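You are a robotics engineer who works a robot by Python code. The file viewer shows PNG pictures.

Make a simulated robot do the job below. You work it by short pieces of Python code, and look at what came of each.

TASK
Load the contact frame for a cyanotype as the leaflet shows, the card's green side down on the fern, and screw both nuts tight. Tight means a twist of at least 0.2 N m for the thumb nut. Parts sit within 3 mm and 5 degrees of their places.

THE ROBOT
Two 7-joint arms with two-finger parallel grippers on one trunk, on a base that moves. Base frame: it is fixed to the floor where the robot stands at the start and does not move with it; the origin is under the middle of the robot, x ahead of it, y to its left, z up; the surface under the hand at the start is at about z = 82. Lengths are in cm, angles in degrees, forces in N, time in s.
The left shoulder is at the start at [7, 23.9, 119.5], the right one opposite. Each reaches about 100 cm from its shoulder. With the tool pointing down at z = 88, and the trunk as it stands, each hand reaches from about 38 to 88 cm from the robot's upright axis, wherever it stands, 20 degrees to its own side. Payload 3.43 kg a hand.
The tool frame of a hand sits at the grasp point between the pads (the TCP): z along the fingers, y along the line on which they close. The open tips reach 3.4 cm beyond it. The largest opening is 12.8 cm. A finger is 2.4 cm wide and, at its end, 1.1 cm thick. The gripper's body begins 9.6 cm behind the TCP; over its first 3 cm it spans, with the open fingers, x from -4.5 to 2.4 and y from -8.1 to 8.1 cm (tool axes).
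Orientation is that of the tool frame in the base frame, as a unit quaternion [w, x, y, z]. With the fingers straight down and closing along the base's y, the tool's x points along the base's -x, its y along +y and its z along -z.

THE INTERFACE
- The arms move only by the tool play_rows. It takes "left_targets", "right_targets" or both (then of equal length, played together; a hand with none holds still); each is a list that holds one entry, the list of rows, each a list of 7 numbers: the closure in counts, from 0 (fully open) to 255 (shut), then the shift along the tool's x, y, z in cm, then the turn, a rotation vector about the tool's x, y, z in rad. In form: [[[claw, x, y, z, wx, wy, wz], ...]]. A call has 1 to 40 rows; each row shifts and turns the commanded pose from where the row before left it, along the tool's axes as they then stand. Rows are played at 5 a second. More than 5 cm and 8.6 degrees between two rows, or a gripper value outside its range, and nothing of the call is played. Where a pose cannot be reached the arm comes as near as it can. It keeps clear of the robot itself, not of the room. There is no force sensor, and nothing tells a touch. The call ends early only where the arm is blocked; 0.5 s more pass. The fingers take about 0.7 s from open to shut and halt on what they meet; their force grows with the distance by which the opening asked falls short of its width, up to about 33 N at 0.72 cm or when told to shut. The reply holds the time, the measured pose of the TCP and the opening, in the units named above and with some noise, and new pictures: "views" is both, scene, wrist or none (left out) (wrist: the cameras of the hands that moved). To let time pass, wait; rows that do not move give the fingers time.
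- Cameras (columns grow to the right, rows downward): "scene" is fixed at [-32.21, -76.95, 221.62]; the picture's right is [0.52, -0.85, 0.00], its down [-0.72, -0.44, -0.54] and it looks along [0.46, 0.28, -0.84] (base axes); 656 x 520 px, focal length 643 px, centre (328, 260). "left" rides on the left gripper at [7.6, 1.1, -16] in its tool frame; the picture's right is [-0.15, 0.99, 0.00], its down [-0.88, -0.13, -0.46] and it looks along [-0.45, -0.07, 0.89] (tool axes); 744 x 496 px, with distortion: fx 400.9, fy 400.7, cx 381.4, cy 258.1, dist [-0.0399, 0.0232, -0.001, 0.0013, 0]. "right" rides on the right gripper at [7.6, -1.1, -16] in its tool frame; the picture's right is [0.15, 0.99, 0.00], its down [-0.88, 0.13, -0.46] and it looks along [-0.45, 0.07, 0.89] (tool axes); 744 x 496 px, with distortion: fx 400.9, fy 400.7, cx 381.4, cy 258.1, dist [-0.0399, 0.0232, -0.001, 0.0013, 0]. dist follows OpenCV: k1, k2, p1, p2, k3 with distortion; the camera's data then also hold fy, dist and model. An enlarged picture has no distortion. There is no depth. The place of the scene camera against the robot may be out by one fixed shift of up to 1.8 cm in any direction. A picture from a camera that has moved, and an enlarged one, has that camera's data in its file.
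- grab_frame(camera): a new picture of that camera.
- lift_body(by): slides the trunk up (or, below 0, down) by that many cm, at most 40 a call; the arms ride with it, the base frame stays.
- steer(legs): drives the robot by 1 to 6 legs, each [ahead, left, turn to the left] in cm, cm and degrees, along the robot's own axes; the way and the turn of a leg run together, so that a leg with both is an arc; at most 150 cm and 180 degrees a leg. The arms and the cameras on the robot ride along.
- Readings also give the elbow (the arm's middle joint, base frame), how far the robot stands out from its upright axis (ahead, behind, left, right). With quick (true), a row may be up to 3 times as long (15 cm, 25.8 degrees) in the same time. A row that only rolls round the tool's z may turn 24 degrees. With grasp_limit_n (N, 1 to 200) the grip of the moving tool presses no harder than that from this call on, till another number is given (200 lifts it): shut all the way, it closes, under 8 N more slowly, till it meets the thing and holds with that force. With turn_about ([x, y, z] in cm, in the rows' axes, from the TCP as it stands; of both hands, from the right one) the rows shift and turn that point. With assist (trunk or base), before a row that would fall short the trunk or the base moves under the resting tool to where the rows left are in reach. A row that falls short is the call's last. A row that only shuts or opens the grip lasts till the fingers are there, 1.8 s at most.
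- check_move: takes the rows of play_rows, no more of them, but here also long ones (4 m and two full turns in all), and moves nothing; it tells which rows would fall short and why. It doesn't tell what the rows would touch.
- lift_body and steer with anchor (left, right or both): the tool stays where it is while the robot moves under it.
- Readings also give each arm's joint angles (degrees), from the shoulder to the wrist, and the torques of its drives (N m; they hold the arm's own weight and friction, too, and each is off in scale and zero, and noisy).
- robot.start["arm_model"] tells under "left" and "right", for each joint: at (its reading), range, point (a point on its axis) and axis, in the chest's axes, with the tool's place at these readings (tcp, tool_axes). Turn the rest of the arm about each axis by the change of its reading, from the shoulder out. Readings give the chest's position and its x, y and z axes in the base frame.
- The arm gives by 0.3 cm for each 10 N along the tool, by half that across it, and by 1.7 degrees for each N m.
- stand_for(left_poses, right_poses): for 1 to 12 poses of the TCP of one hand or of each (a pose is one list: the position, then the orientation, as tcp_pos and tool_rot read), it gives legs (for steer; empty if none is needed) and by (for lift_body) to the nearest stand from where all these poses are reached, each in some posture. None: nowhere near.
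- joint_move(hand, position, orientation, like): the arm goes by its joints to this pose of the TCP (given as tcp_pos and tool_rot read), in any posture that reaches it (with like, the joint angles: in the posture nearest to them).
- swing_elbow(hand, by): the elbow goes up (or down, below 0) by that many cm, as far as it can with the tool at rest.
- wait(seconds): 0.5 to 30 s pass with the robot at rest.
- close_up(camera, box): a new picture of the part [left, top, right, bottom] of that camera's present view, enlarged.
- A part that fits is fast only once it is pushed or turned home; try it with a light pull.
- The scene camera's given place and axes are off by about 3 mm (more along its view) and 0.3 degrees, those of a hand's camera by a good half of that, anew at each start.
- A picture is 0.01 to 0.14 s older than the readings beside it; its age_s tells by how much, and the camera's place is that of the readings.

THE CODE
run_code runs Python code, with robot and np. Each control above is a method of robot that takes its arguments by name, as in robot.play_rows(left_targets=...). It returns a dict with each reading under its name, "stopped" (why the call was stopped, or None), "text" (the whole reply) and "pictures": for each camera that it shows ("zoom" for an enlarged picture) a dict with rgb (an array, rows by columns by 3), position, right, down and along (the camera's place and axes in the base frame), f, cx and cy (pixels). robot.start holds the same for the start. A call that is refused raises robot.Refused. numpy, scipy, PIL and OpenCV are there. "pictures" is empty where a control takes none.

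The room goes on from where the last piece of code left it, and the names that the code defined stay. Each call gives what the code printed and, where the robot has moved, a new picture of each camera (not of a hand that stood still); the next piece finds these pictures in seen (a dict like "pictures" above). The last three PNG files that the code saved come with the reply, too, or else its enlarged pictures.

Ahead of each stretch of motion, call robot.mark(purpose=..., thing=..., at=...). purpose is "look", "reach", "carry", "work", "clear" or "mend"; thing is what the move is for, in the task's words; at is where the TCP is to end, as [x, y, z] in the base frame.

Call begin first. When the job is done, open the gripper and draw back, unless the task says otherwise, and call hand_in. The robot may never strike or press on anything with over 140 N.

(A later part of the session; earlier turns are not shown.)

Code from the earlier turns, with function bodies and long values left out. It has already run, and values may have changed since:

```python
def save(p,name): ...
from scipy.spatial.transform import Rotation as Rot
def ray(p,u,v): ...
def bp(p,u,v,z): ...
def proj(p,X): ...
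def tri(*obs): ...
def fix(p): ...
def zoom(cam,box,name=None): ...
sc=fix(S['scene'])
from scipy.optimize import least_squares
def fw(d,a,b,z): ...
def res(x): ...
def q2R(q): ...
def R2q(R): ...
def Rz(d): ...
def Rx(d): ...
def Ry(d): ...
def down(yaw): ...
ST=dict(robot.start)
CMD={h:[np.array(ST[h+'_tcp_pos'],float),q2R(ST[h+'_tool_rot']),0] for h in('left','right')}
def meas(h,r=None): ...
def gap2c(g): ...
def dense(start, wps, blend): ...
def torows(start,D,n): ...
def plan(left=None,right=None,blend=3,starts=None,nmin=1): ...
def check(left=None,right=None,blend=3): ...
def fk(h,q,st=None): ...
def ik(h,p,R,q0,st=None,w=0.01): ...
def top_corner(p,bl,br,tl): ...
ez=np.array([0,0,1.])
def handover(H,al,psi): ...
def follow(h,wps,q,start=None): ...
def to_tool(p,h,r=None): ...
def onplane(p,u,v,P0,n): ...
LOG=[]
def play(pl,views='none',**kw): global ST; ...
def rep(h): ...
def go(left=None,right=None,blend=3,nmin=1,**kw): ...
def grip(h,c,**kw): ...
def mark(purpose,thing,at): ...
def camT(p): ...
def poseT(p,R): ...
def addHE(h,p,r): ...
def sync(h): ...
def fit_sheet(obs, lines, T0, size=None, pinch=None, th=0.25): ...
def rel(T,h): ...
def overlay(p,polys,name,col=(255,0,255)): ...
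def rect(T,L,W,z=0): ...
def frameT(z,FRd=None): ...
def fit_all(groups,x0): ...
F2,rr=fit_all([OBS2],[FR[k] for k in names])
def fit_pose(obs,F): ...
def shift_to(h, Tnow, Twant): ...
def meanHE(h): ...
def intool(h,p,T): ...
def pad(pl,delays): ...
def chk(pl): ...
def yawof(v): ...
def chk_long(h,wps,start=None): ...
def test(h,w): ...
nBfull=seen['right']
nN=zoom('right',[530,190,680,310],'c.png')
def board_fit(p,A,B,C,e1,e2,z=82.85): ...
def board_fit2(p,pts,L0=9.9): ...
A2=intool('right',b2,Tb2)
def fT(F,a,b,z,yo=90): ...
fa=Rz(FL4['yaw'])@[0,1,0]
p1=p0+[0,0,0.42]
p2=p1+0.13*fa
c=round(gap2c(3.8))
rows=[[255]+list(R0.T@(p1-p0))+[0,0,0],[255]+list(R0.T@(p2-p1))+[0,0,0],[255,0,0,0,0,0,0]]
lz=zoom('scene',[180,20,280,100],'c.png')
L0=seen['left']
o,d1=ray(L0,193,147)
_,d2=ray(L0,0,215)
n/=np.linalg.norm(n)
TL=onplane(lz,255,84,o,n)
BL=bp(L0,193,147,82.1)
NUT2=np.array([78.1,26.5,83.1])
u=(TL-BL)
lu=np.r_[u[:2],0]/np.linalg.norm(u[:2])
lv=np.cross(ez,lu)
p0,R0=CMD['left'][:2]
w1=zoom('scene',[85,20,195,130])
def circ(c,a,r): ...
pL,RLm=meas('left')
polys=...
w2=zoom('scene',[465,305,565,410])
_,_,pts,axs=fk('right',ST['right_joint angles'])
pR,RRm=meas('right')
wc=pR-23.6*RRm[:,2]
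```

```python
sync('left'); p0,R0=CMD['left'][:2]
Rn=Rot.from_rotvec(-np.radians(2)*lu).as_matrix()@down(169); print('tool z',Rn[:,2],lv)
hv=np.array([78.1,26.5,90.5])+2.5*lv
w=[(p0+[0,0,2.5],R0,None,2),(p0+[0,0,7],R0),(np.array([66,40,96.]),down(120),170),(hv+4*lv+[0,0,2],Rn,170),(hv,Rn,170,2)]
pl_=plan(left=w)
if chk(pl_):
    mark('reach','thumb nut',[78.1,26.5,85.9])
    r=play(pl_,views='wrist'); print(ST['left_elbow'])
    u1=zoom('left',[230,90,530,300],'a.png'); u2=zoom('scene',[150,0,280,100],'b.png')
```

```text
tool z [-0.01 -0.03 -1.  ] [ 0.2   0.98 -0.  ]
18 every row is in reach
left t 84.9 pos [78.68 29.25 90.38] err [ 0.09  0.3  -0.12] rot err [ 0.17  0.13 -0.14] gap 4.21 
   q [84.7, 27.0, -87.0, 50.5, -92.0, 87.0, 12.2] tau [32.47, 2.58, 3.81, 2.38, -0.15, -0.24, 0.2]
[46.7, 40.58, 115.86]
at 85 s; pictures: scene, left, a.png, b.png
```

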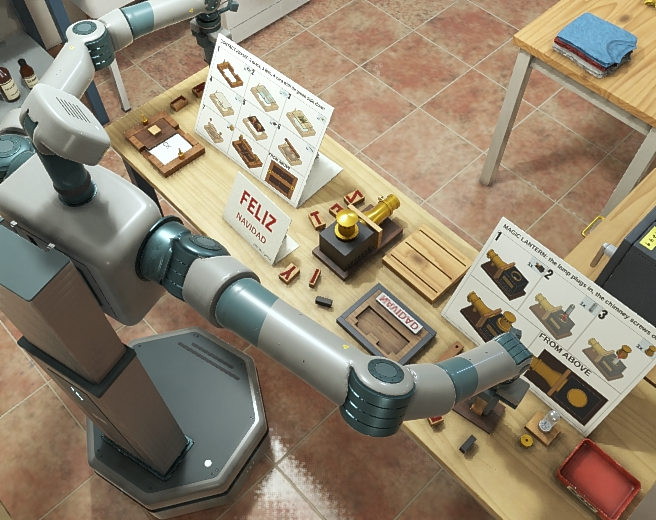

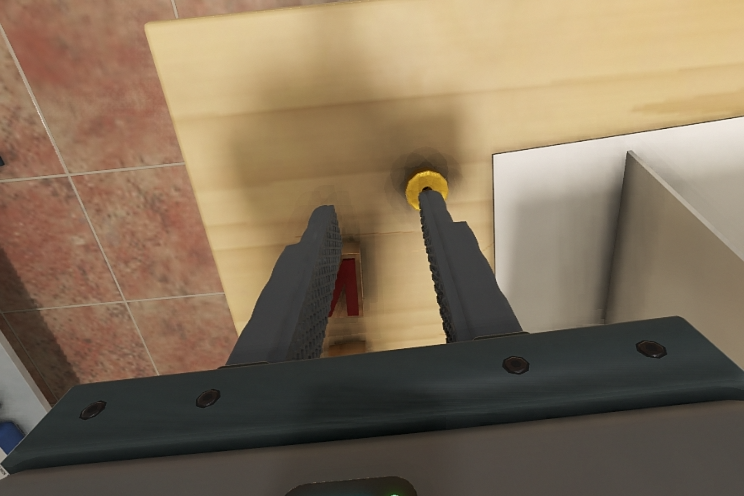

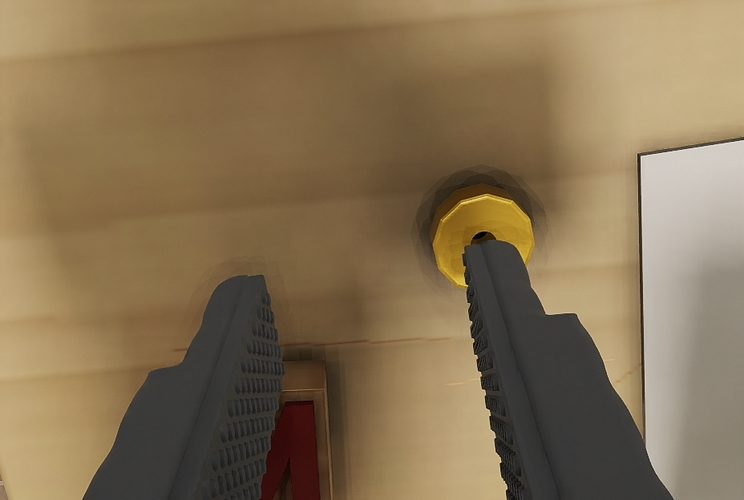

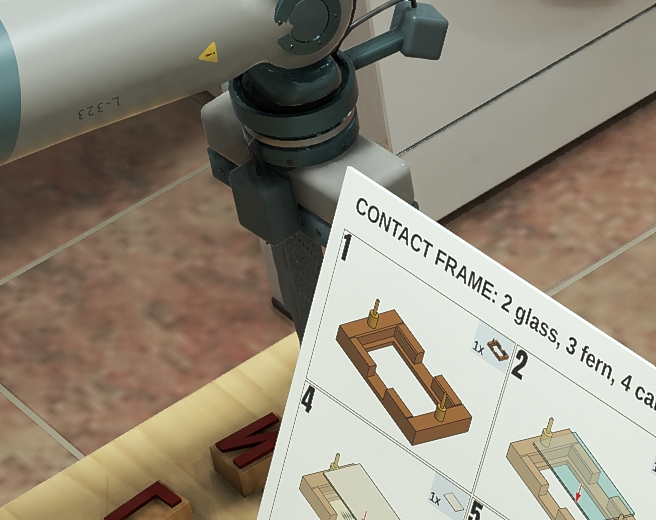

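```python
addHE('left',u1,ST)
u3=zoom('left',[385,150,470,225],'a.png')
def nut_fit(p,uvs,z=None,R=1.3):
    X0=np.mean([bp(p,*uv,z or 83.0) for uv in uvs],0)
    def model(x):
        c=np.array([x[0],x[1],z if z else x[3]]);rr=x[3] if z else R
        return c,rr,[c+rr*np.array([np.cos(x[2]+k*np.pi/6),np.sin(x[2]+k*np.pi/6),0]) for k in range(12)]
    best=None
    for ph in(0,0.17,0.35):
        for dx in(-.4,0,.4):
            def f(x):
                uv=proj(p,model(x)[2]);return np.concatenate([uv[np.argmin(np.linalg.norm(uv-q,axis=1))]-q for q in np.array(uvs)])
            s=least_squares(f,[X0[0]+dx,X0[1],ph,R if z else 83.0])
            if best is None or s.cost<best.cost: best=s
    c,rr,_=model(best.x);print('nut',c,'R',round(rr,3),'vertex dir',round(np.degrees(best.x[2])%30,1),'rms',np.sqrt(np.mean(best.fun**2)).round(2));return c,np.degrees(best.x[2])%30
vs=[(483,196),(508,201),(527,217),(536,239),(459,203),(440,220),(432,242),(436,266),(452,283)]
nut_fit(u1,vs);nut_fit(u1,vs,z=83.0)
v1=[(328,225),(382,223),(420,244),(435,283),(421,329),(386,367),(341,387),(293,389),(255,371),(238,335),(245,292),(280,250)]
nut_fit(nN,v1);nut_fit(nN,v1,z=83.0)
print('plate',[(bp(u1,*uv,82.1)-TL)@lv for uv in[(638,153),(645,499)]])
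```

```text
nut [77.84 26.18 82.53] R 1.3 vertex dir 10.6 rms 1.99
nut [78.   26.19 83.  ] R 1.274 vertex dir 10.6 rms 1.99
nut [ 24.28 -93.28  82.85] R 1.3 vertex dir 20.7 rms 1.18
nut [ 24.35 -93.18  83.  ] R 1.29 vertex dir 20.7 rms 1.18
plate [np.float64(0.0624984487611974), np.float64(0.04198079488515303)]
at 85 s; pictures: a.png
```

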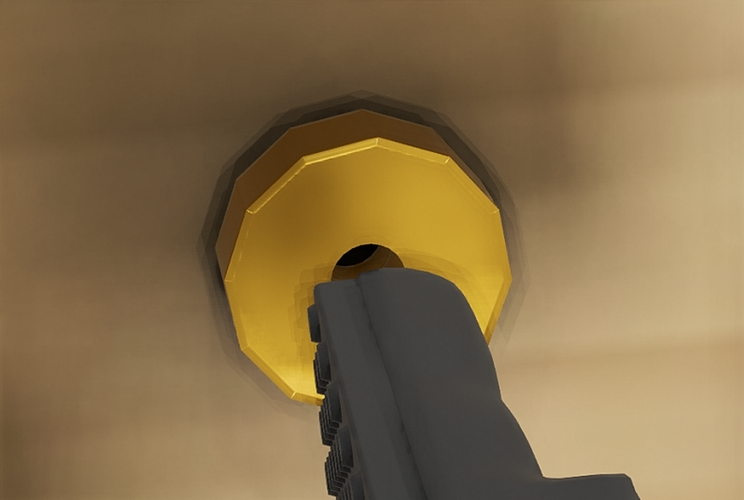

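```python
OL=np.array([-0.15,-0.15,0])
sync('left'); p0,R0=CMD['left'][:2]
Tc=camT(u1)@np.linalg.inv(meanHE('left')); print(Tc[:3,3],p0)
Rn=Rz(6.3)@R0
N2=np.array([78.0,26.19,83.0])
gn=N2-Rn@(OL+[0,0,2.78]); gn=gn+(p0-Tc[:3,3]); print(gn)
w=[(gn+[0,0.1,2.6],Rn,172,1.5),(gn,Rn,180,1.2)]
pl_=plan(left=w,blend=1)
if chk(pl_):
    mark('reach','thumb nut',gn)
    r=play(pl_,views='wrist'); print(ST['left_elbow'])
    u1=zoom('left',[300,160,460,280],'a.png'); u2=zoom('scene',[150,0,280,100],'b.png')
```

```text
[78.78 29.06 90.33] [78.68 29.25 90.38]
[78.05 26.32 85.84]
5 every row is in reach
left t 86.4 pos [78.16 26.   85.83] err [ 0.11 -0.32 -0.01] rot err [-0.06  0.14  0.11] gap 3.8 
   q [81.3, 25.3, -87.6, 52.2, -93.5, 83.3, 22.3] tau [32.35, 1.85, 3.92, 2.23, -0.09, -0.31, 0.2]
[46.75, 39.23, 113.43]
at 86 s; pictures: scene, left, a.png, b.png
```

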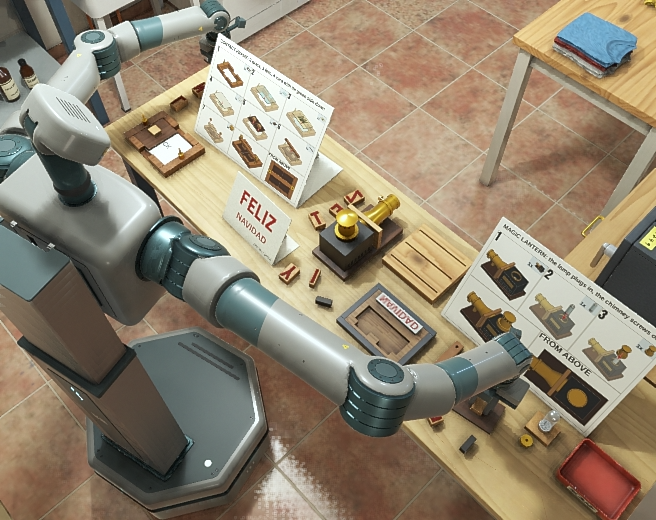

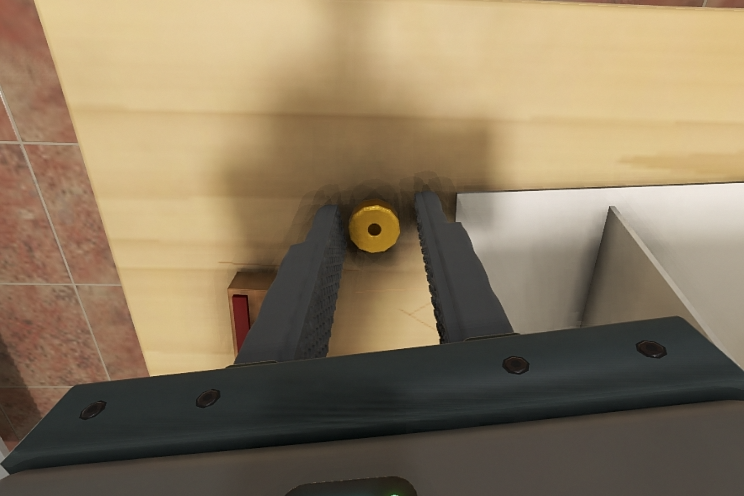

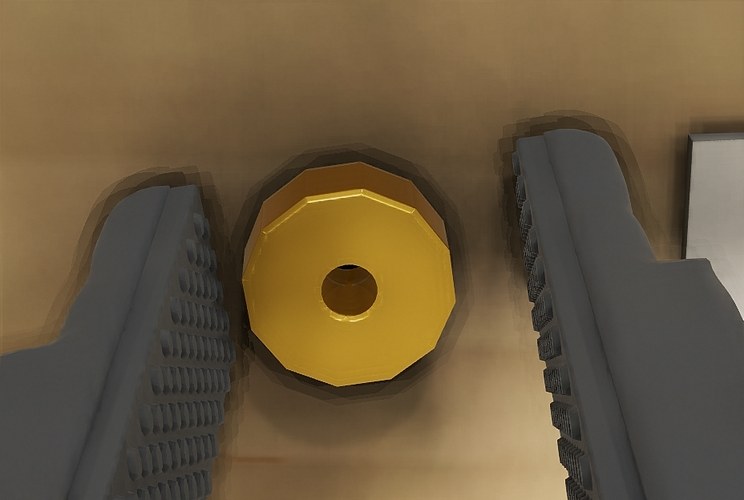

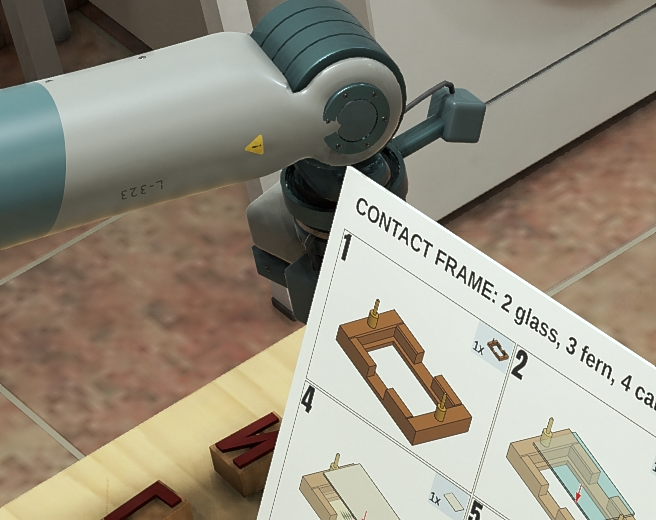

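```python
addHE('left',u1,ST)
vs=[(362,189),(414,207),(449,249),(456,300),(436,349),(391,379),(338,387),(290,369),(255,330),(243,279),(262,231),(306,198)]
for z in(None,83.0):
    c,ph=nut_fit(u1,vs,z=z); A=intool('left',u1,poseT(c,CMD['left'][1]))
def camtool(h,p):
    q=dict(p);T=meanHE(h);q['position']=T[:3,3];q['right'],q['down'],q['along']=T[:3,0],T[:3,1],T[:3,2];return q
tu=camtool('left',u1)
for uv in[(199,186),(516,139)]: print('pad corner',onplane(tu,*uv,[0,0,3.55],ez))
print('hole dia',np.linalg.norm(bp(u1,321,290,83)-bp(u1,378,290,83)))
# height of the nut from its side
print('side',[onplane(u1,358,162,bp(u1,362,189,83.0),np.array([1,0,0]))])
```

```text
nut [78.02 26.29 83.17] R 1.3 vertex dir 10.4 rms 0.92
in tool [-0.23 -0.38  2.69] [0.12 0.12 0.21]
nut [77.95 26.3  83.  ] R 1.312 vertex dir 10.4 rms 0.92
in tool [-0.3  -0.39  2.86] [0.12 0.12 0.21]
pad corner [ 1.06 -2.07  3.55]
pad corner [1.09 1.85 3.55]
hole dia 0.6978250995147852
side [array([79.18, 25.89, 81.98])]
at 86 s; pictures: none, as the robot has not moved
```

```python
p0,R0=CMD['left'][:2]; d=np.array([-0.11,-0.2,0]); p1=p0+R0@d
mark('reach','thumb nut',p1)
r=play({'left':([[185,*d,0,0,0],[255,0,0,0,0,0,0]],[[p1,R0,185],[p1,R0,255]])},grasp_limit_n=20,views='wrist')
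u1=zoom('left',[300,160,460,280],'a.png')
```

```text
left t 87.5 pos [78.07 26.23 85.9 ] err [ 0.12 -0.3   0.07] rot err [-0.06  0.14  0.23] gap 2.39 
   q [81.2, 25.6, -87.5, 52.6, -93.5, 83.3, 22.4] tau [32.35, 2.37, 3.8, 1.88, -0.01, -0.28, 0.24]
at 87 s; pictures: scene, left, a.png
```

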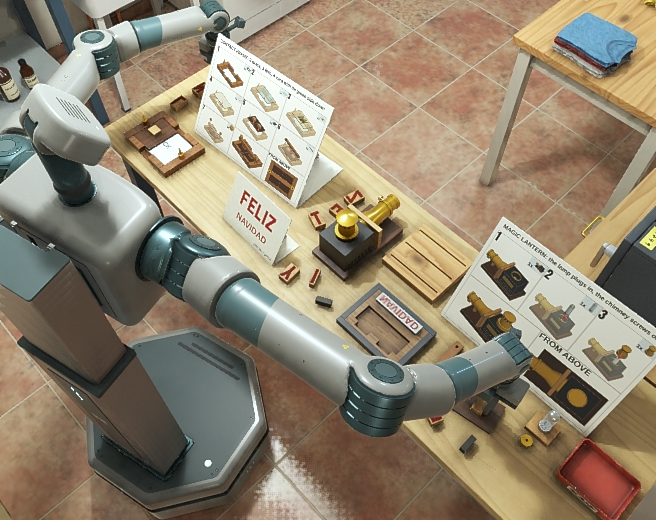

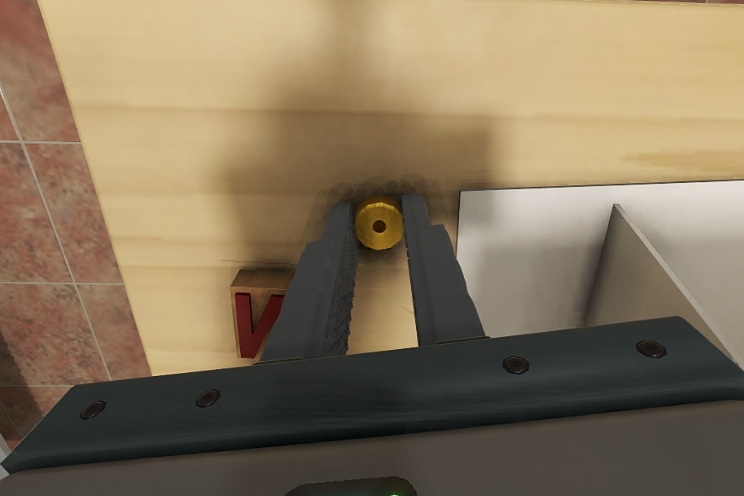

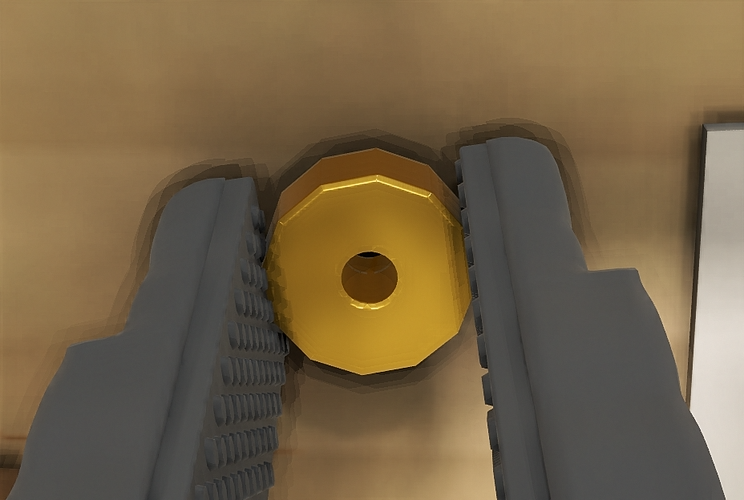

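```python
vs=[(378,176),(431,194),(420,365),(362,374),(311,359),(322,185),(459,335)]
c,ph=nut_fit(u1,vs); AN2=intool('left',u1,poseT(c,CMD['left'][1])); uN2=u1
print('hole',onplane(camtool('left',u1),370,277,[0,0,2.75],ez))
print('shelf leg',bp(sc,103,122,0),'white leg',bp(sc,127,108,0),'shelf',bp(sc,25,100,40))
sync('left');sync('right')
p0,R0=CMD['left'][:2]; q0,Q0=CMD['right'][:2]
WAIT=np.array([50,54,100.])
wl=[(p0+[0,0,2]+0.5*lv,R0,255,2),(p0+[0,0,7]+8*lv,R0,255),(np.array([68,46,98.]),down(210),255),(WAIT,down(250),255)]
def test2(wl,wr):
    D={h:dense(CMD[h],w,3) for h,w in(('left',wl),('right',wr)) if w}; n=min(40,max(int(np.ceil(d[0][-1])) for d in D.values()))
    pl={h:torows(CMD[h],d,n if h=='right' else min(n,18)) for h,d in D.items()}; pl=pad(pl,{})
    r=robot.check_move(**{h+'_targets':[v[0]] for h,v in pl.items()}); print(n,r['text'][:330])
for mids in [[(np.array([30,-62,104.]),down(-170)),(np.array([33,-40,110.]),down(-150)),(np.array([40,0,106.]),down(-110))],
             [(np.array([38,-62,112.]),down(-170)),(np.array([52,-40,116.]),down(-150)),(np.array([52,0,108.]),down(-110))],
             [(np.array([30,-62,96.]),down(-170)),(np.array([28,-40,96.]),down(-150)),(np.array([30,-10,100.]),down(-110)),(np.array([40,15,100.]),down(-105))]]:
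    test2(wl,[(q0+[0,0,10],Q0)]+mids+[(np.array([50,25.4,97.]),down(-105.5)),(np.array([50,25.4,88.]),None)])
```

```text
nut [77.98 26.09 83.2 ] R 1.3 vertex dir 12.9 rms 1.48
in tool [-0.08 -0.1   2.62] [0.08 0.17 0.23]
hole [-0.12 -0.12  2.75]
shelf leg [ 97.44 126.73   0.  ] white leg [110.41 123.2   -0.  ] shelf [ 66.67 124.26  40.  ]
34 every row is in reach
36 right hand would fall short: row 24, 25, 26, 27, 28, 29, 30, 31, 32, 33, 34, 36 (row 24: joint 1, 2 at its end (1 is at the shoulder); short by 3.9 cm and 4.0 degrees; another posture of the arm reaches the last pose; with assist the robot looks for a place from which the rows are in reach)
33 right hand would fall short: row 12, 13, 14, 15, 16, 17, 18 (row 12: joint 4 at its end (1 is at the shoulder); short by 2.6 cm and 2.0 degrees; another posture of the arm reaches the last pose; with assist the robot looks for a place from which the rows are in reach)
at 87 s; pictures: scene
```

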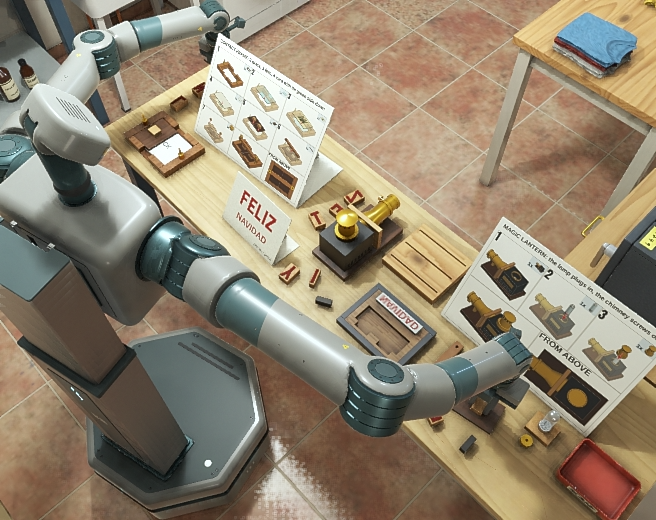

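```python
FN=dict(F2); FN.update(x=50.92,y=29.0,yaw=-15.45,z0=82.2)
A2n=A2.copy(); A2n[:3,3]=[-0.27,-0.07,4.1]
Th=fT(FN,-3.8,0,3.95,yo=-90)@np.linalg.inv(A2n); ph,Rh=Th[:3,3],Th[:3,:3]; print(ph)
wr=[(q0+[0,0,3],Q0,255,2),(q0+[0,0,10],Q0,255),(np.array([30,-62,104.]),down(-170),255),(np.array([33,-40,110.]),down(-150),255),(np.array([40,0,106.]),down(-110),255),(ph+[0,0,7.5],Rh,255),(ph,Rh,255,2)]
pl_=pad({**plan(right=wr),**plan(left=wl,blend=2)},{})
if len(pl_['right'][0])>40: pl_=pad({'right':torows(CMD['right'],dense(CMD['right'],wr,3),40),**plan(left=wl,blend=2)},{})
if chk(pl_):
    mark('carry','back board',ph)
    r=play(pl_,views='wrist'); print(ST['right_elbow'])
    m1=zoom('right',[200,0,580,200],'a.png'); m2=zoom('right',[230,110,550,340],'b.png'); m3=zoom('scene',[115,95,215,190],'c.png')
```

```text
[50.05 25.58 90.25]
35 every row is in reach
right t 96.3 pos [50.27 25.54 89.94] err [ 0.22 -0.04 -0.31] rot err [-0.18  0.07  0.01] gap 2.51 
   q [84.5, -17.0, -92.4, 73.3, -95.1, 87.7, 16.3] tau [25.66, -2.42, 6.74, -0.41, 0.02, 0.01, -0.04]
left t 96.3 pos [49.64 54.01 99.87] err [-0.36  0.01 -0.13] rot err [ 0.07 -0.09  0.05] gap 2.36 
   q [88.5, 79.8, -81.2, 106.1, -88.4, 96.9, 96.2] tau [13.45, 1.44, 5.63, 1.67, -0.14, -0.16, 0.17]
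[46.9, -8.19, 115.48]
at 96 s; pictures: scene, right, left, a.png, b.png, c.png
```

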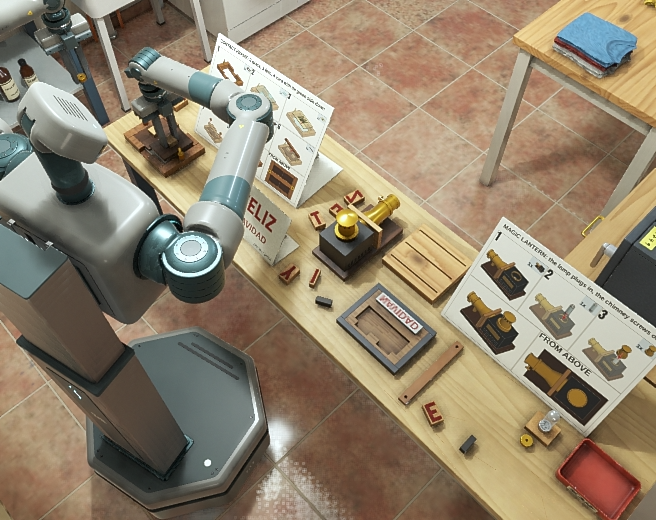

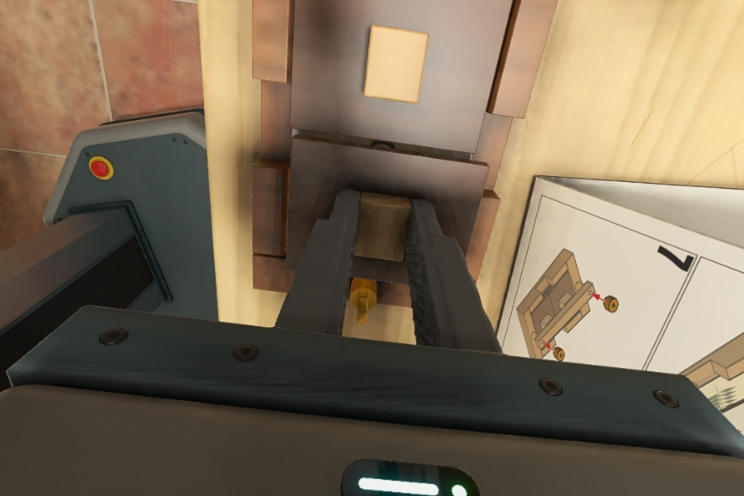

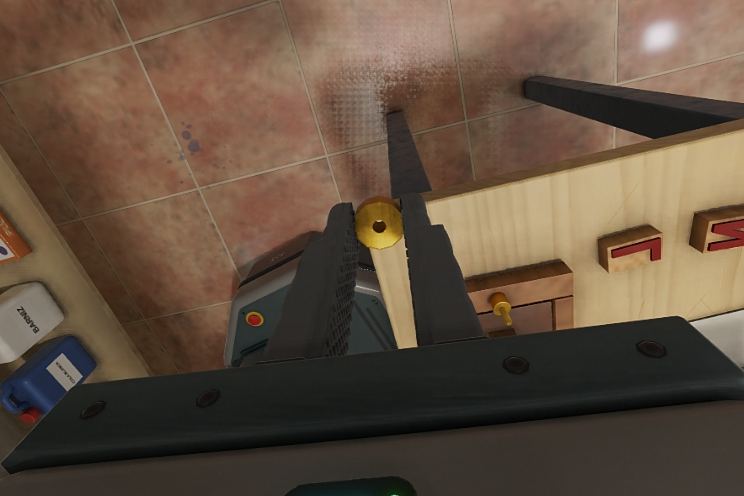

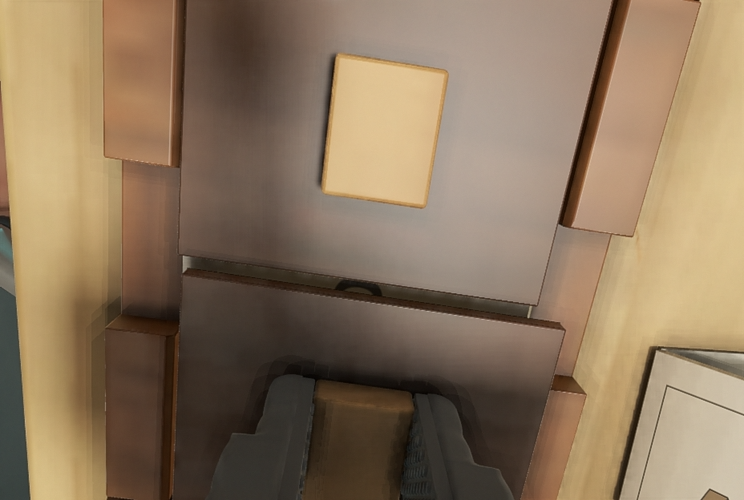

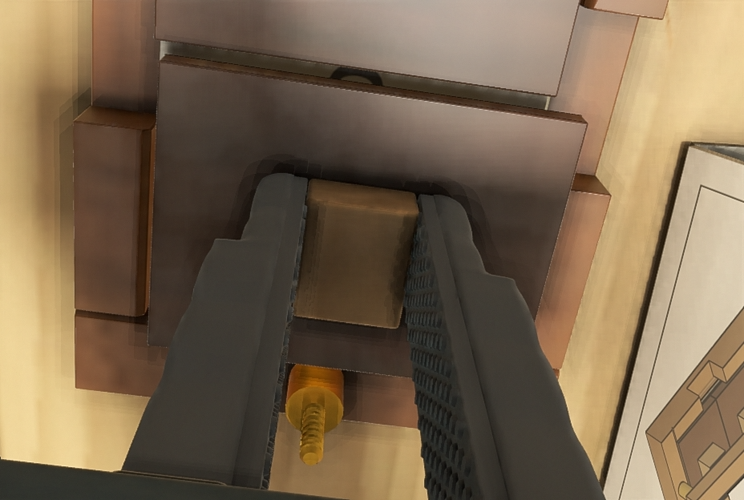

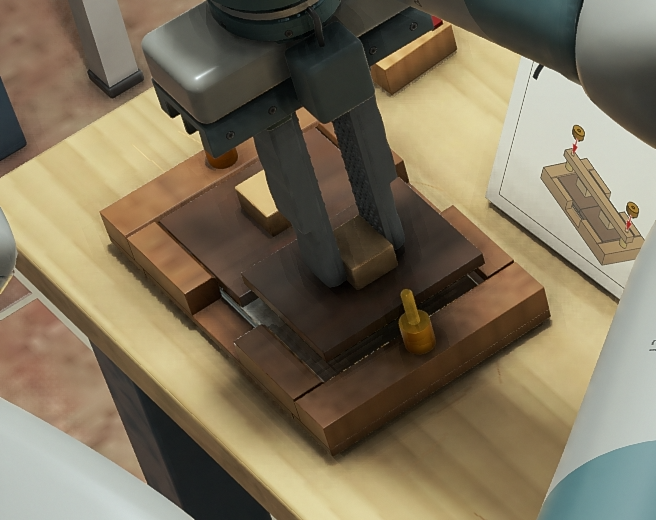

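```python
addHE('right',m1,ST)
OBS10=[(m1,104,157,'N,-Lb,h'),(m1,633,236,'N,Lb,h'),(m2,74,121,'-N,-Lb,h'),(m2,611,194,'-N,Lb,h'),(m2,76,311,'-Pa,-Lb,h'),(m2,76,387,'-La,-Lb,h'),(m2,311,458,'-Sa,0,hs'),(m2,315,407,'-Sa,0,hc')]
FR5=fit_pose(OBS10,F2)
Ti=np.linalg.inv(fT(FR5,0,0,0,yo=-90))
for uv in[(178,254),(538,304)]: print('board1 edge',(Ti@np.r_[bp(m1,*uv,FR5['z0']+1.95),1])[:3])
Tb=board_fit2(m2,[(160,64),(587,123),(147,345),(290,362),(412,377)],L0=9.98); A2=intool('right',m2,Tb)
D=Ti@Tb; print('in frame',D[:3,3],np.degrees(Rot.from_matrix(D[:3,:3]).as_rotvec()))
```

```text
pose [ 50.76  29.02 -15.3   82.15] res mm [ 0.   0.4 -0.3  0.5 -0.1 -0.8  0.4 -0.7 -0.2 -0.4  0.   0.4  0.2 -0.3 -0.   0.9]
board1 edge [ 0.03 -5.06 -1.95]
board1 edge [ 0.07  4.96 -1.95]
L 9.98 W [7.37 7.38 7.4 ] c [50.13 25.17 85.78] yaw -15.125472943622226 C along -0.09550955642224664
in tool [-0.36 -0.02  4.27] [ 0.08  0.14 -0.64]
in frame [-3.88  0.41 -3.63] [ 0.    0.   -0.17]
at 96 s; pictures: none, as the robot has not moved
```

```python
sync('right'); BC2=np.linalg.inv(camT(m2))@Tb
p1,R1=shift_to('right',Tb,fT(FR5,-3.8,0,3.1,yo=-90)); print(p1-CMD['right'][0])
mark('carry','back board',p1-[0,0,1.15])
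r=go(right=[(p1,R1,255,0.4)],views='wrist')
m1=zoom('right',[200,0,580,200],'a.png'); m2=zoom('right',[230,110,550,340],'b.png')
```

```text
[-0.37  0.19 -0.53]
right t 97.3 pos [49.71 25.8  89.53] err [-0.19  0.07  0.12] rot err [-0.27  0.01 -0.23] gap 2.51 
   q [84.1, -17.4, -92.8, 73.4, -95.3, 87.5, 17.2] tau [26.62, -3.22, 6.93, -0.38, 0.2, 0.05, -0.07]
at 97 s; pictures: scene, right, a.png, b.png
```

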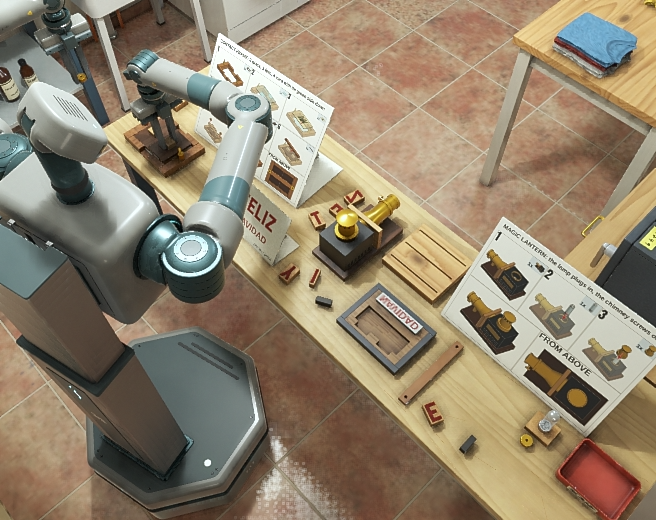

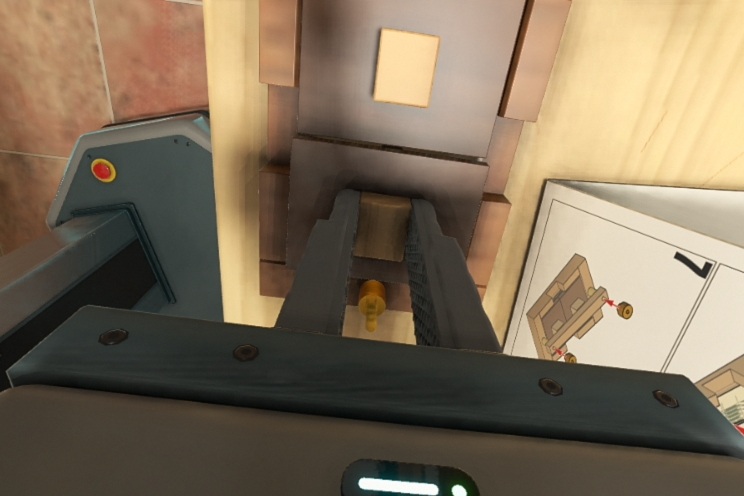

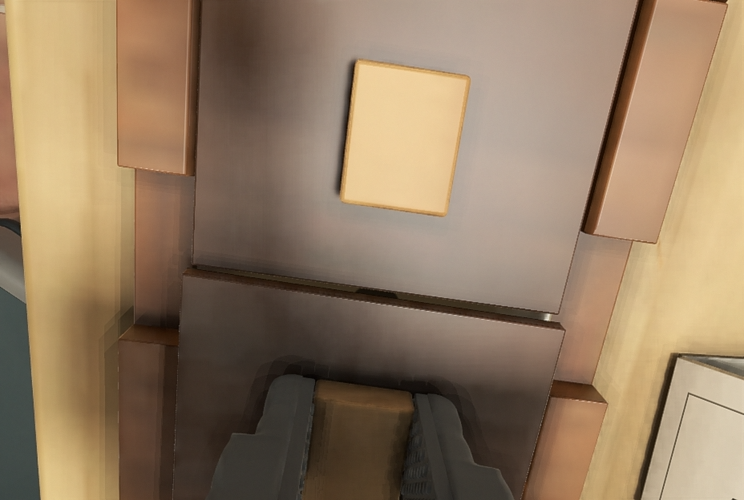

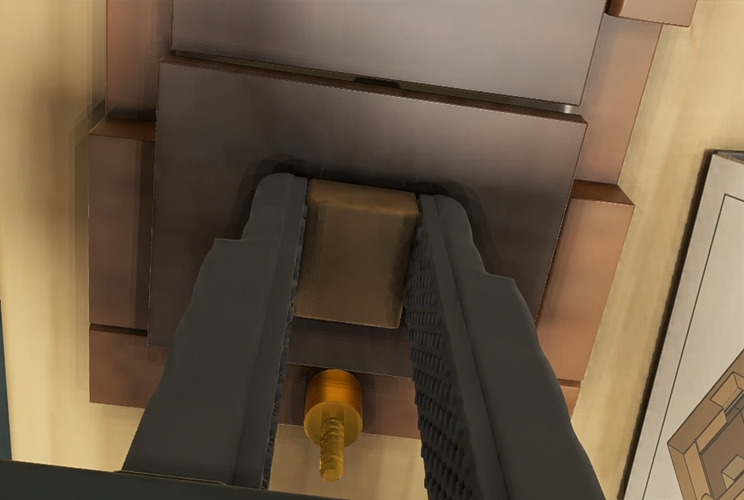

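```python
OBS11=[(m1,118,165,'N,-Lb,h'),(m1,656,243,'N,Lb,h'),(m2,89,133,'-N,-Lb,h'),(m2,634,205,'-N,Lb,h'),(m2,90,324,'-Pa,-Lb,h'),(m2,90,401,'-La,-Lb,h'),(m2,580,381,'-Pa,Lb,h'),(m2,331,475,'-Sa,0,hs'),(m2,333,422,'-Sa,0,hc')]
FR5=fit_pose(OBS11,F2)
Ti=np.linalg.inv(fT(FR5,0,0,0,yo=-90))
for uv in[(192,264),(558,314)]: print('board1 edge',(Ti@np.r_[bp(m1,*uv,FR5['z0']+1.95),1])[:3])
Tb=camT(m2)@BC2; D=Ti@Tb; print('in frame',D[:3,3],np.degrees(Rot.from_matrix(D[:3,:3]).as_rotvec()))
sync('right')
p1,R1=shift_to('right',Tb,fT(FR5,-3.77,0,1.97,yo=-90)); d=p1-CMD['right'][0]; print(d)
if np.linalg.norm(d[:2])<0.25:
    mark('carry','back board',p1)
    d[:2]*=0.8; p1=CMD['right'][0]+d
    r=go(right=[(p1-[0,0,d[2]+0.15],R1,255,0.2),(p1,R1,255,0.35)],blend=0.05,views='wrist')
    m1=zoom('right',[200,0,580,200],'a.png'); m2=zoom('right',[230,110,550,340],'b.png'); m3=zoom('scene',[115,95,215,190],'c.png')
```

```text
pose [ 50.74  29.21 -15.58  82.1 ] res mm [ 0.   0.5 -0.4  0.7 -0.1 -0.8  0.3 -0.8 -0.2 -0.3 -0.1  0.3  0.4  0.1  0.  -0.5 -0.   0.7]
board1 edge [ 0.01 -5.08 -1.95]
board1 edge [ 0.03  4.96 -1.95]
in frame [-3.8  -0.09 -3.16] [ 0.01 -0.    0.02]
[ 0.1   0.   -1.19]
right t 98.5 pos [49.9  25.71 88.39] err [ 0.11 -0.09  0.05] rot err [-0.2  -0.07 -0.09] gap 2.51 
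   q [83.3, -17.1, -93.5, 73.5, -96.0, 86.6, 17.0] tau [25.04, -1.37, 6.31, -0.36, 0.18, 0.5, 0.13]
at 99 s; pictures: scene, right, a.png, b.png, c.png
```

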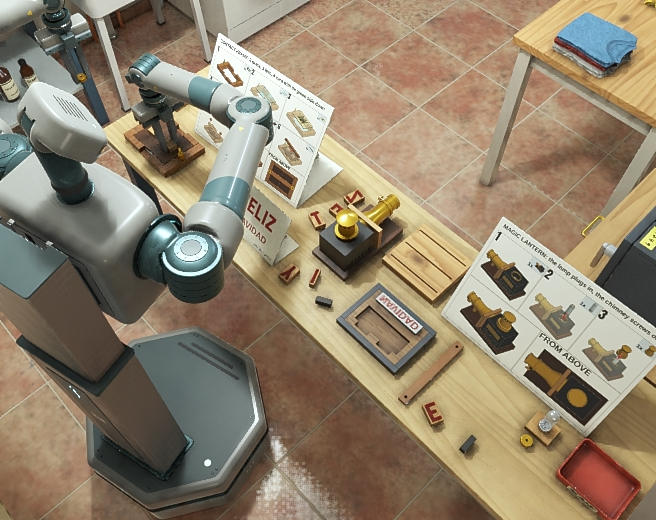

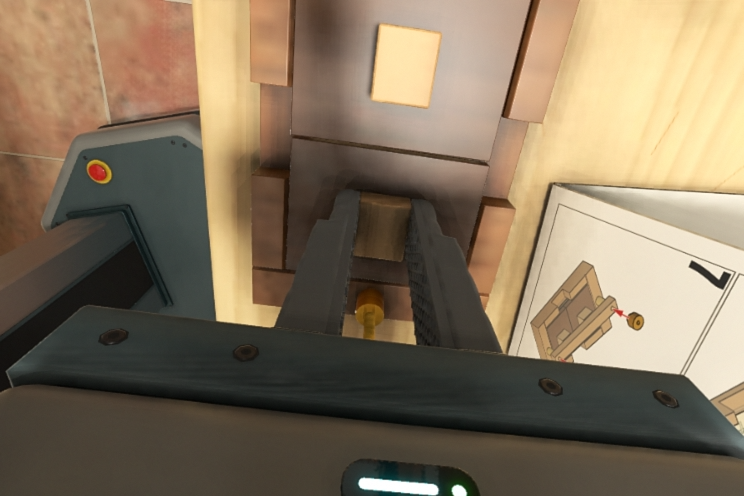

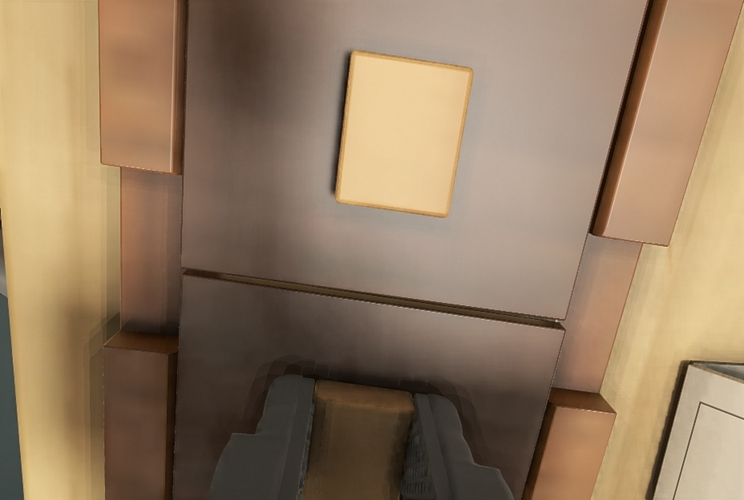

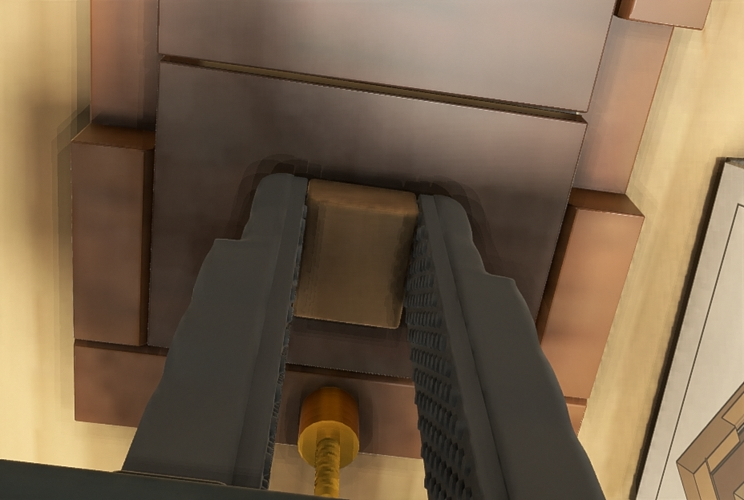

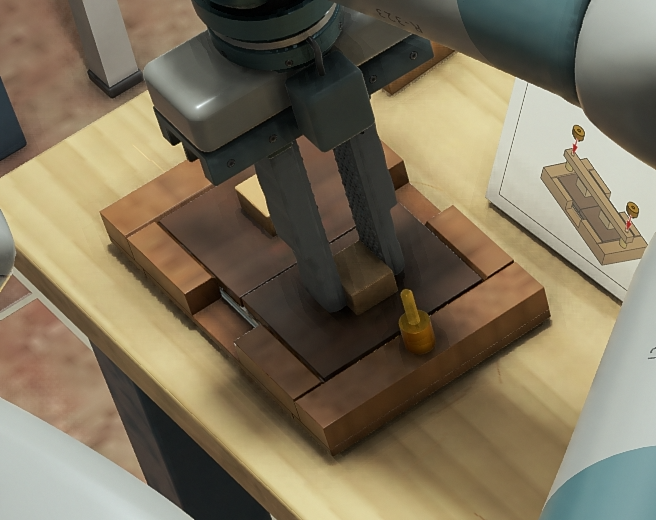

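```python
mark('clear','back board',CMD['right'][0])
r=grip('right',round(gap2c(3.8)),views='wrist')
hn=bp(nBfull,177,253,82.75); print('near hole',hn, 'edges',bp(nBfull,162,265,82.75),bp(nBfull,190,269,82.75),bp(nBfull,185,0,82.75),bp(nBfull,225,0,82.75))
bd=Rz(-14.8)@[1,0,0]; BARc=hn+8.87*bd; print(BARc)
sync('right'); q0,Q0=CMD['right'][:2]
hb=np.array([BARc[0],BARc[1],90.5]); Rb=down(-194.8)
wr=[(q0+[0,0,2.5],Q0,None,2),(q0+[0,0,8],Q0),(np.array([40,0,106.]),down(-110),170),(np.array([33,-40,110.]),down(-150),170),(np.array([30,-60,104.]),down(-185),170),(hb+[0,0,4],Rb,170),(hb,Rb,170,2.5)]
test('right',wr)
back=[(hb+[0,0,-5],Rb),(hb+[0,0,5],Rb),(np.array([30,-60,104.]),down(-175)),(np.array([33,-40,112.]),down(-140)),(np.array([40,0,106.]),down(-110)),(np.array([50.9,29,97.]),down(-105.5)),(np.array([50.9,29,89.5]),None)]
r=chk_long('right',wr+back)
```

```text
right t 99.1 pos [49.88 25.55 88.43] err [ 0.09 -0.25  0.09] rot err [-0.2  -0.07  0.  ] gap 3.79 
   q [83.2, -16.9, -93.5, 73.6, -96.0, 86.6, 16.9] tau [25.14, -3.8, 6.74, -0.59, 0.17, 0.03, -0.07]
near hole [ 19.45 -66.11  82.75] edges [ 18.35 -64.78  82.75] [ 18.13 -66.88  82.75] [ 35.69 -69.21  82.75] [ 35.82 -71.5   82.75]
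[ 28.02 -68.38  82.75]
30 every row is in reach
every row is in reach
at 99 s; pictures: scene, right
```

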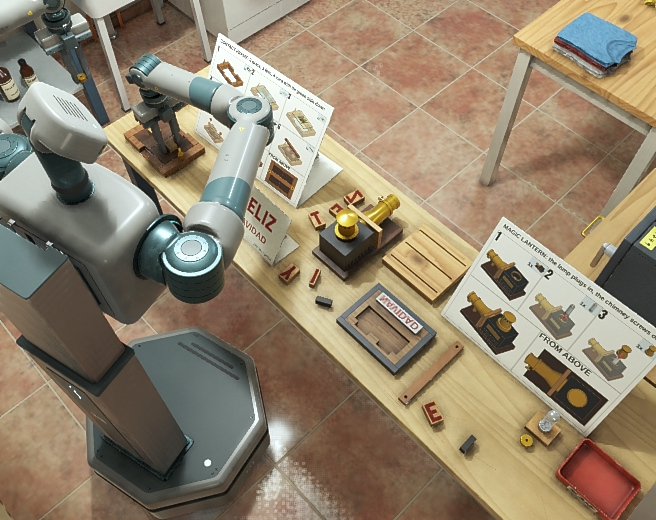

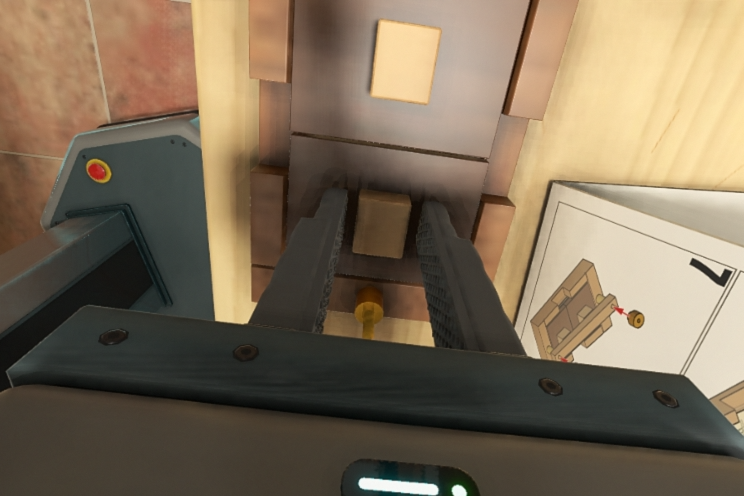

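```python
pl_=plan(right=wr)
mark('reach','bar',hb-[0,0,4.8])
r=play(pl_,views='wrist'); print(ST['right_elbow'])
v1=zoom('right',[330,0,480,100],'a.png'); v2=zoom('right',[300,245,450,345],'b.png'); m3=zoom('scene',[115,95,215,190],'c.png'); addHE('right',v1,ST)
```

```text
right t 106.4 pos [ 27.85 -68.32  90.37] err [-0.17  0.06 -0.13] rot err [-0.01 -0.11  0.1 ] gap 4.2 
   q [86.9, 111.3, -96.6, 111.3, -92.5, 80.5, 14.9] tau [-0.2, 0.96, 6.88, -0.95, 0.07, 0.02, -0.05]
[-5.37, -65.11, 119.7]
at 106 s; pictures: scene, right, a.png, b.png, c.png
```

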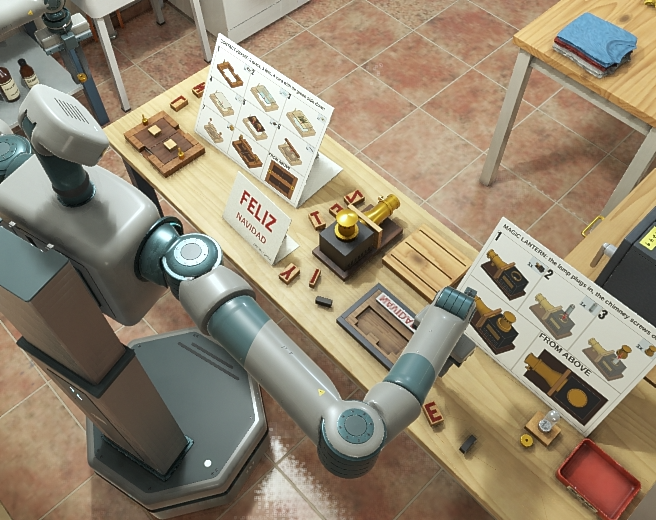

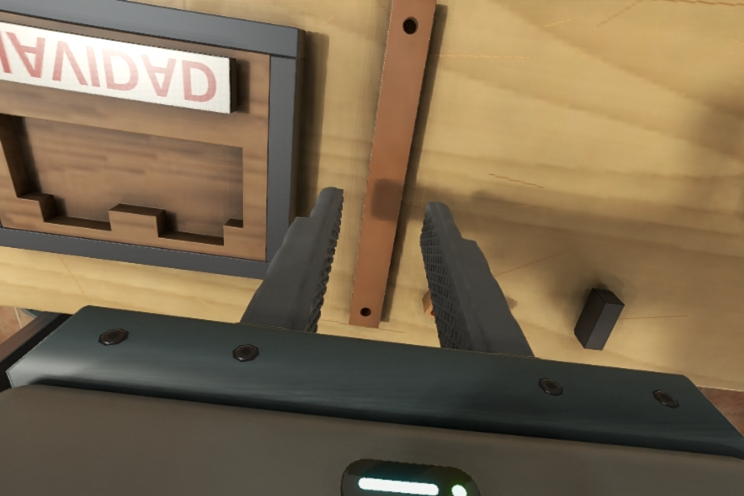

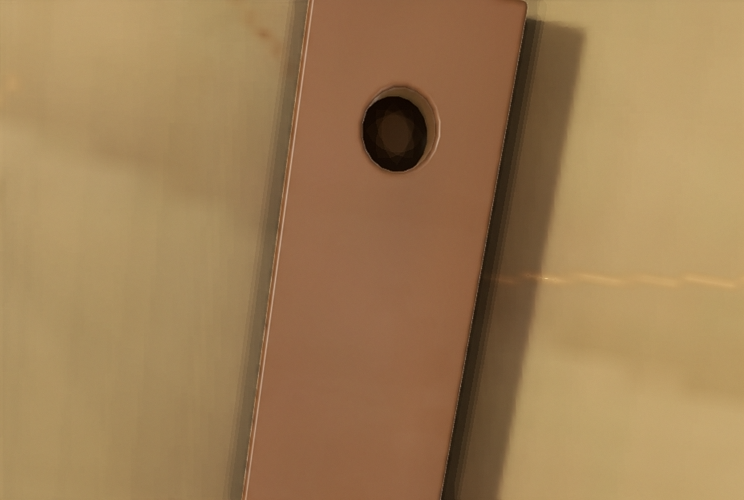

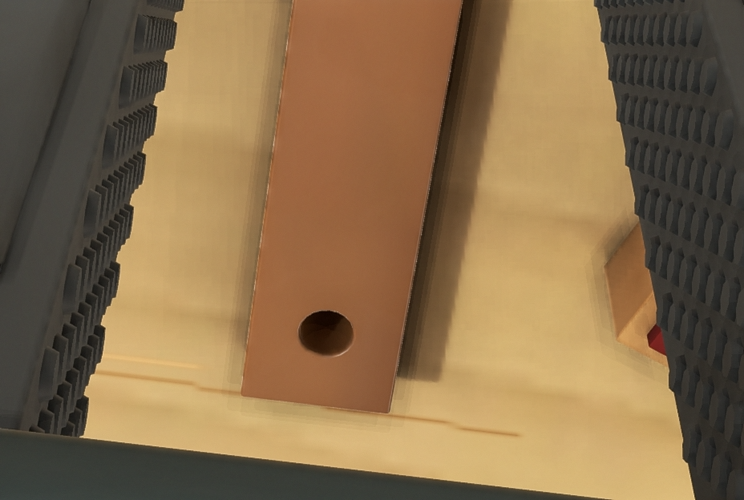

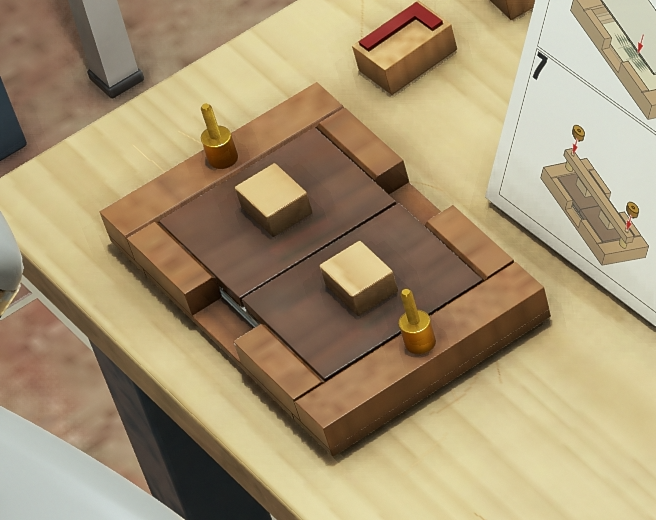

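```python
for z in(82.4,82.6,82.8):
    a,b=bp(v1,401,128,z),bp(v2,326,333,z);print(z,(a+b)/2,np.linalg.norm(a-b),yawof(a-b),'hole',np.linalg.norm(bp(v1,362,124,z)-bp(v1,440,132,z)),'w',np.linalg.norm(bp(v2,242,396,z)-bp(v2,390,412,z)),'end',np.linalg.norm((bp(v2,242,396,z)+bp(v2,390,412,z))/2-b))
print(tri((v2,326,333),(nBfull,177,253)))
z=82.6;a,b=bp(v1,401,128,z),bp(v2,326,333,z)
sync('right'); q0,Q0=CMD['right'][:2]
Tc=camT(v1)@np.linalg.inv(meanHE('right')); print(Tc[:3,3],q0,yawof(Tc[:3,0]))
tv=camtool('right',v1)
```

```text
82.4 [ 27.96 -68.38  82.4 ] 18.173024647806606 -14.749157653918441 hole 0.8290336922178636 w 2.2128029777391833 end 1.282940147117143
82.6 [ 28.03 -68.38  82.6 ] 18.02126661316939 -14.749157653918415 hole 0.8221106551221083 w 2.194324456004415 end 1.2722266594585505
82.8 [ 28.09 -68.39  82.8 ] 17.86950857853218 -14.749157653918438 hole 0.8151876180263362 w 2.175845934269645 end 1.2615131717999475
(array([ 19.45, -66.12,  82.77]), [0.01, 0.01])
[ 27.86 -68.28  90.41] [ 27.85 -68.32  90.37] -14.752354569189817
at 106 s; pictures: none, as the robot has not moved
```

```python
gb=np.array([28.08,-68.42,85.72])
mark('reach','bar',gb)
r=go(right=[(gb+[0,0,2],Q0,178,2),(gb,Q0,185,1.3)],blend=1)
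r=grip('right',255,grasp_limit_n=28,views='wrist')
v1=zoom('right',[330,0,480,100],'a.png'); v2=zoom('right',[300,160,470,350],'b.png'); addHE('right',v1,ST)
```

```text
right t 108.1 pos [ 27.9  -68.31  85.91] err [-0.18  0.11  0.19] rot err [-0.24 -0.08  0.1 ] gap 3.53 
   q [84.4, 109.8, -101.5, 110.1, -94.4, 73.5, 15.5] tau [0.15, 3.22, 6.92, -0.35, -0.08, -0.16, -0.02]
right t 109.1 pos [ 27.95 -68.26  85.87] err [-0.13  0.16  0.15] rot err [-0.23  0.03  0.1 ] gap 2.1 
   q [84.3, 109.7, -101.5, 110.1, -94.4, 73.5, 15.7] tau [0.76, 2.46, 7.2, -0.27, -0.06, 0.04, -0.07]
at 109 s; pictures: scene, right, a.png, b.png
```

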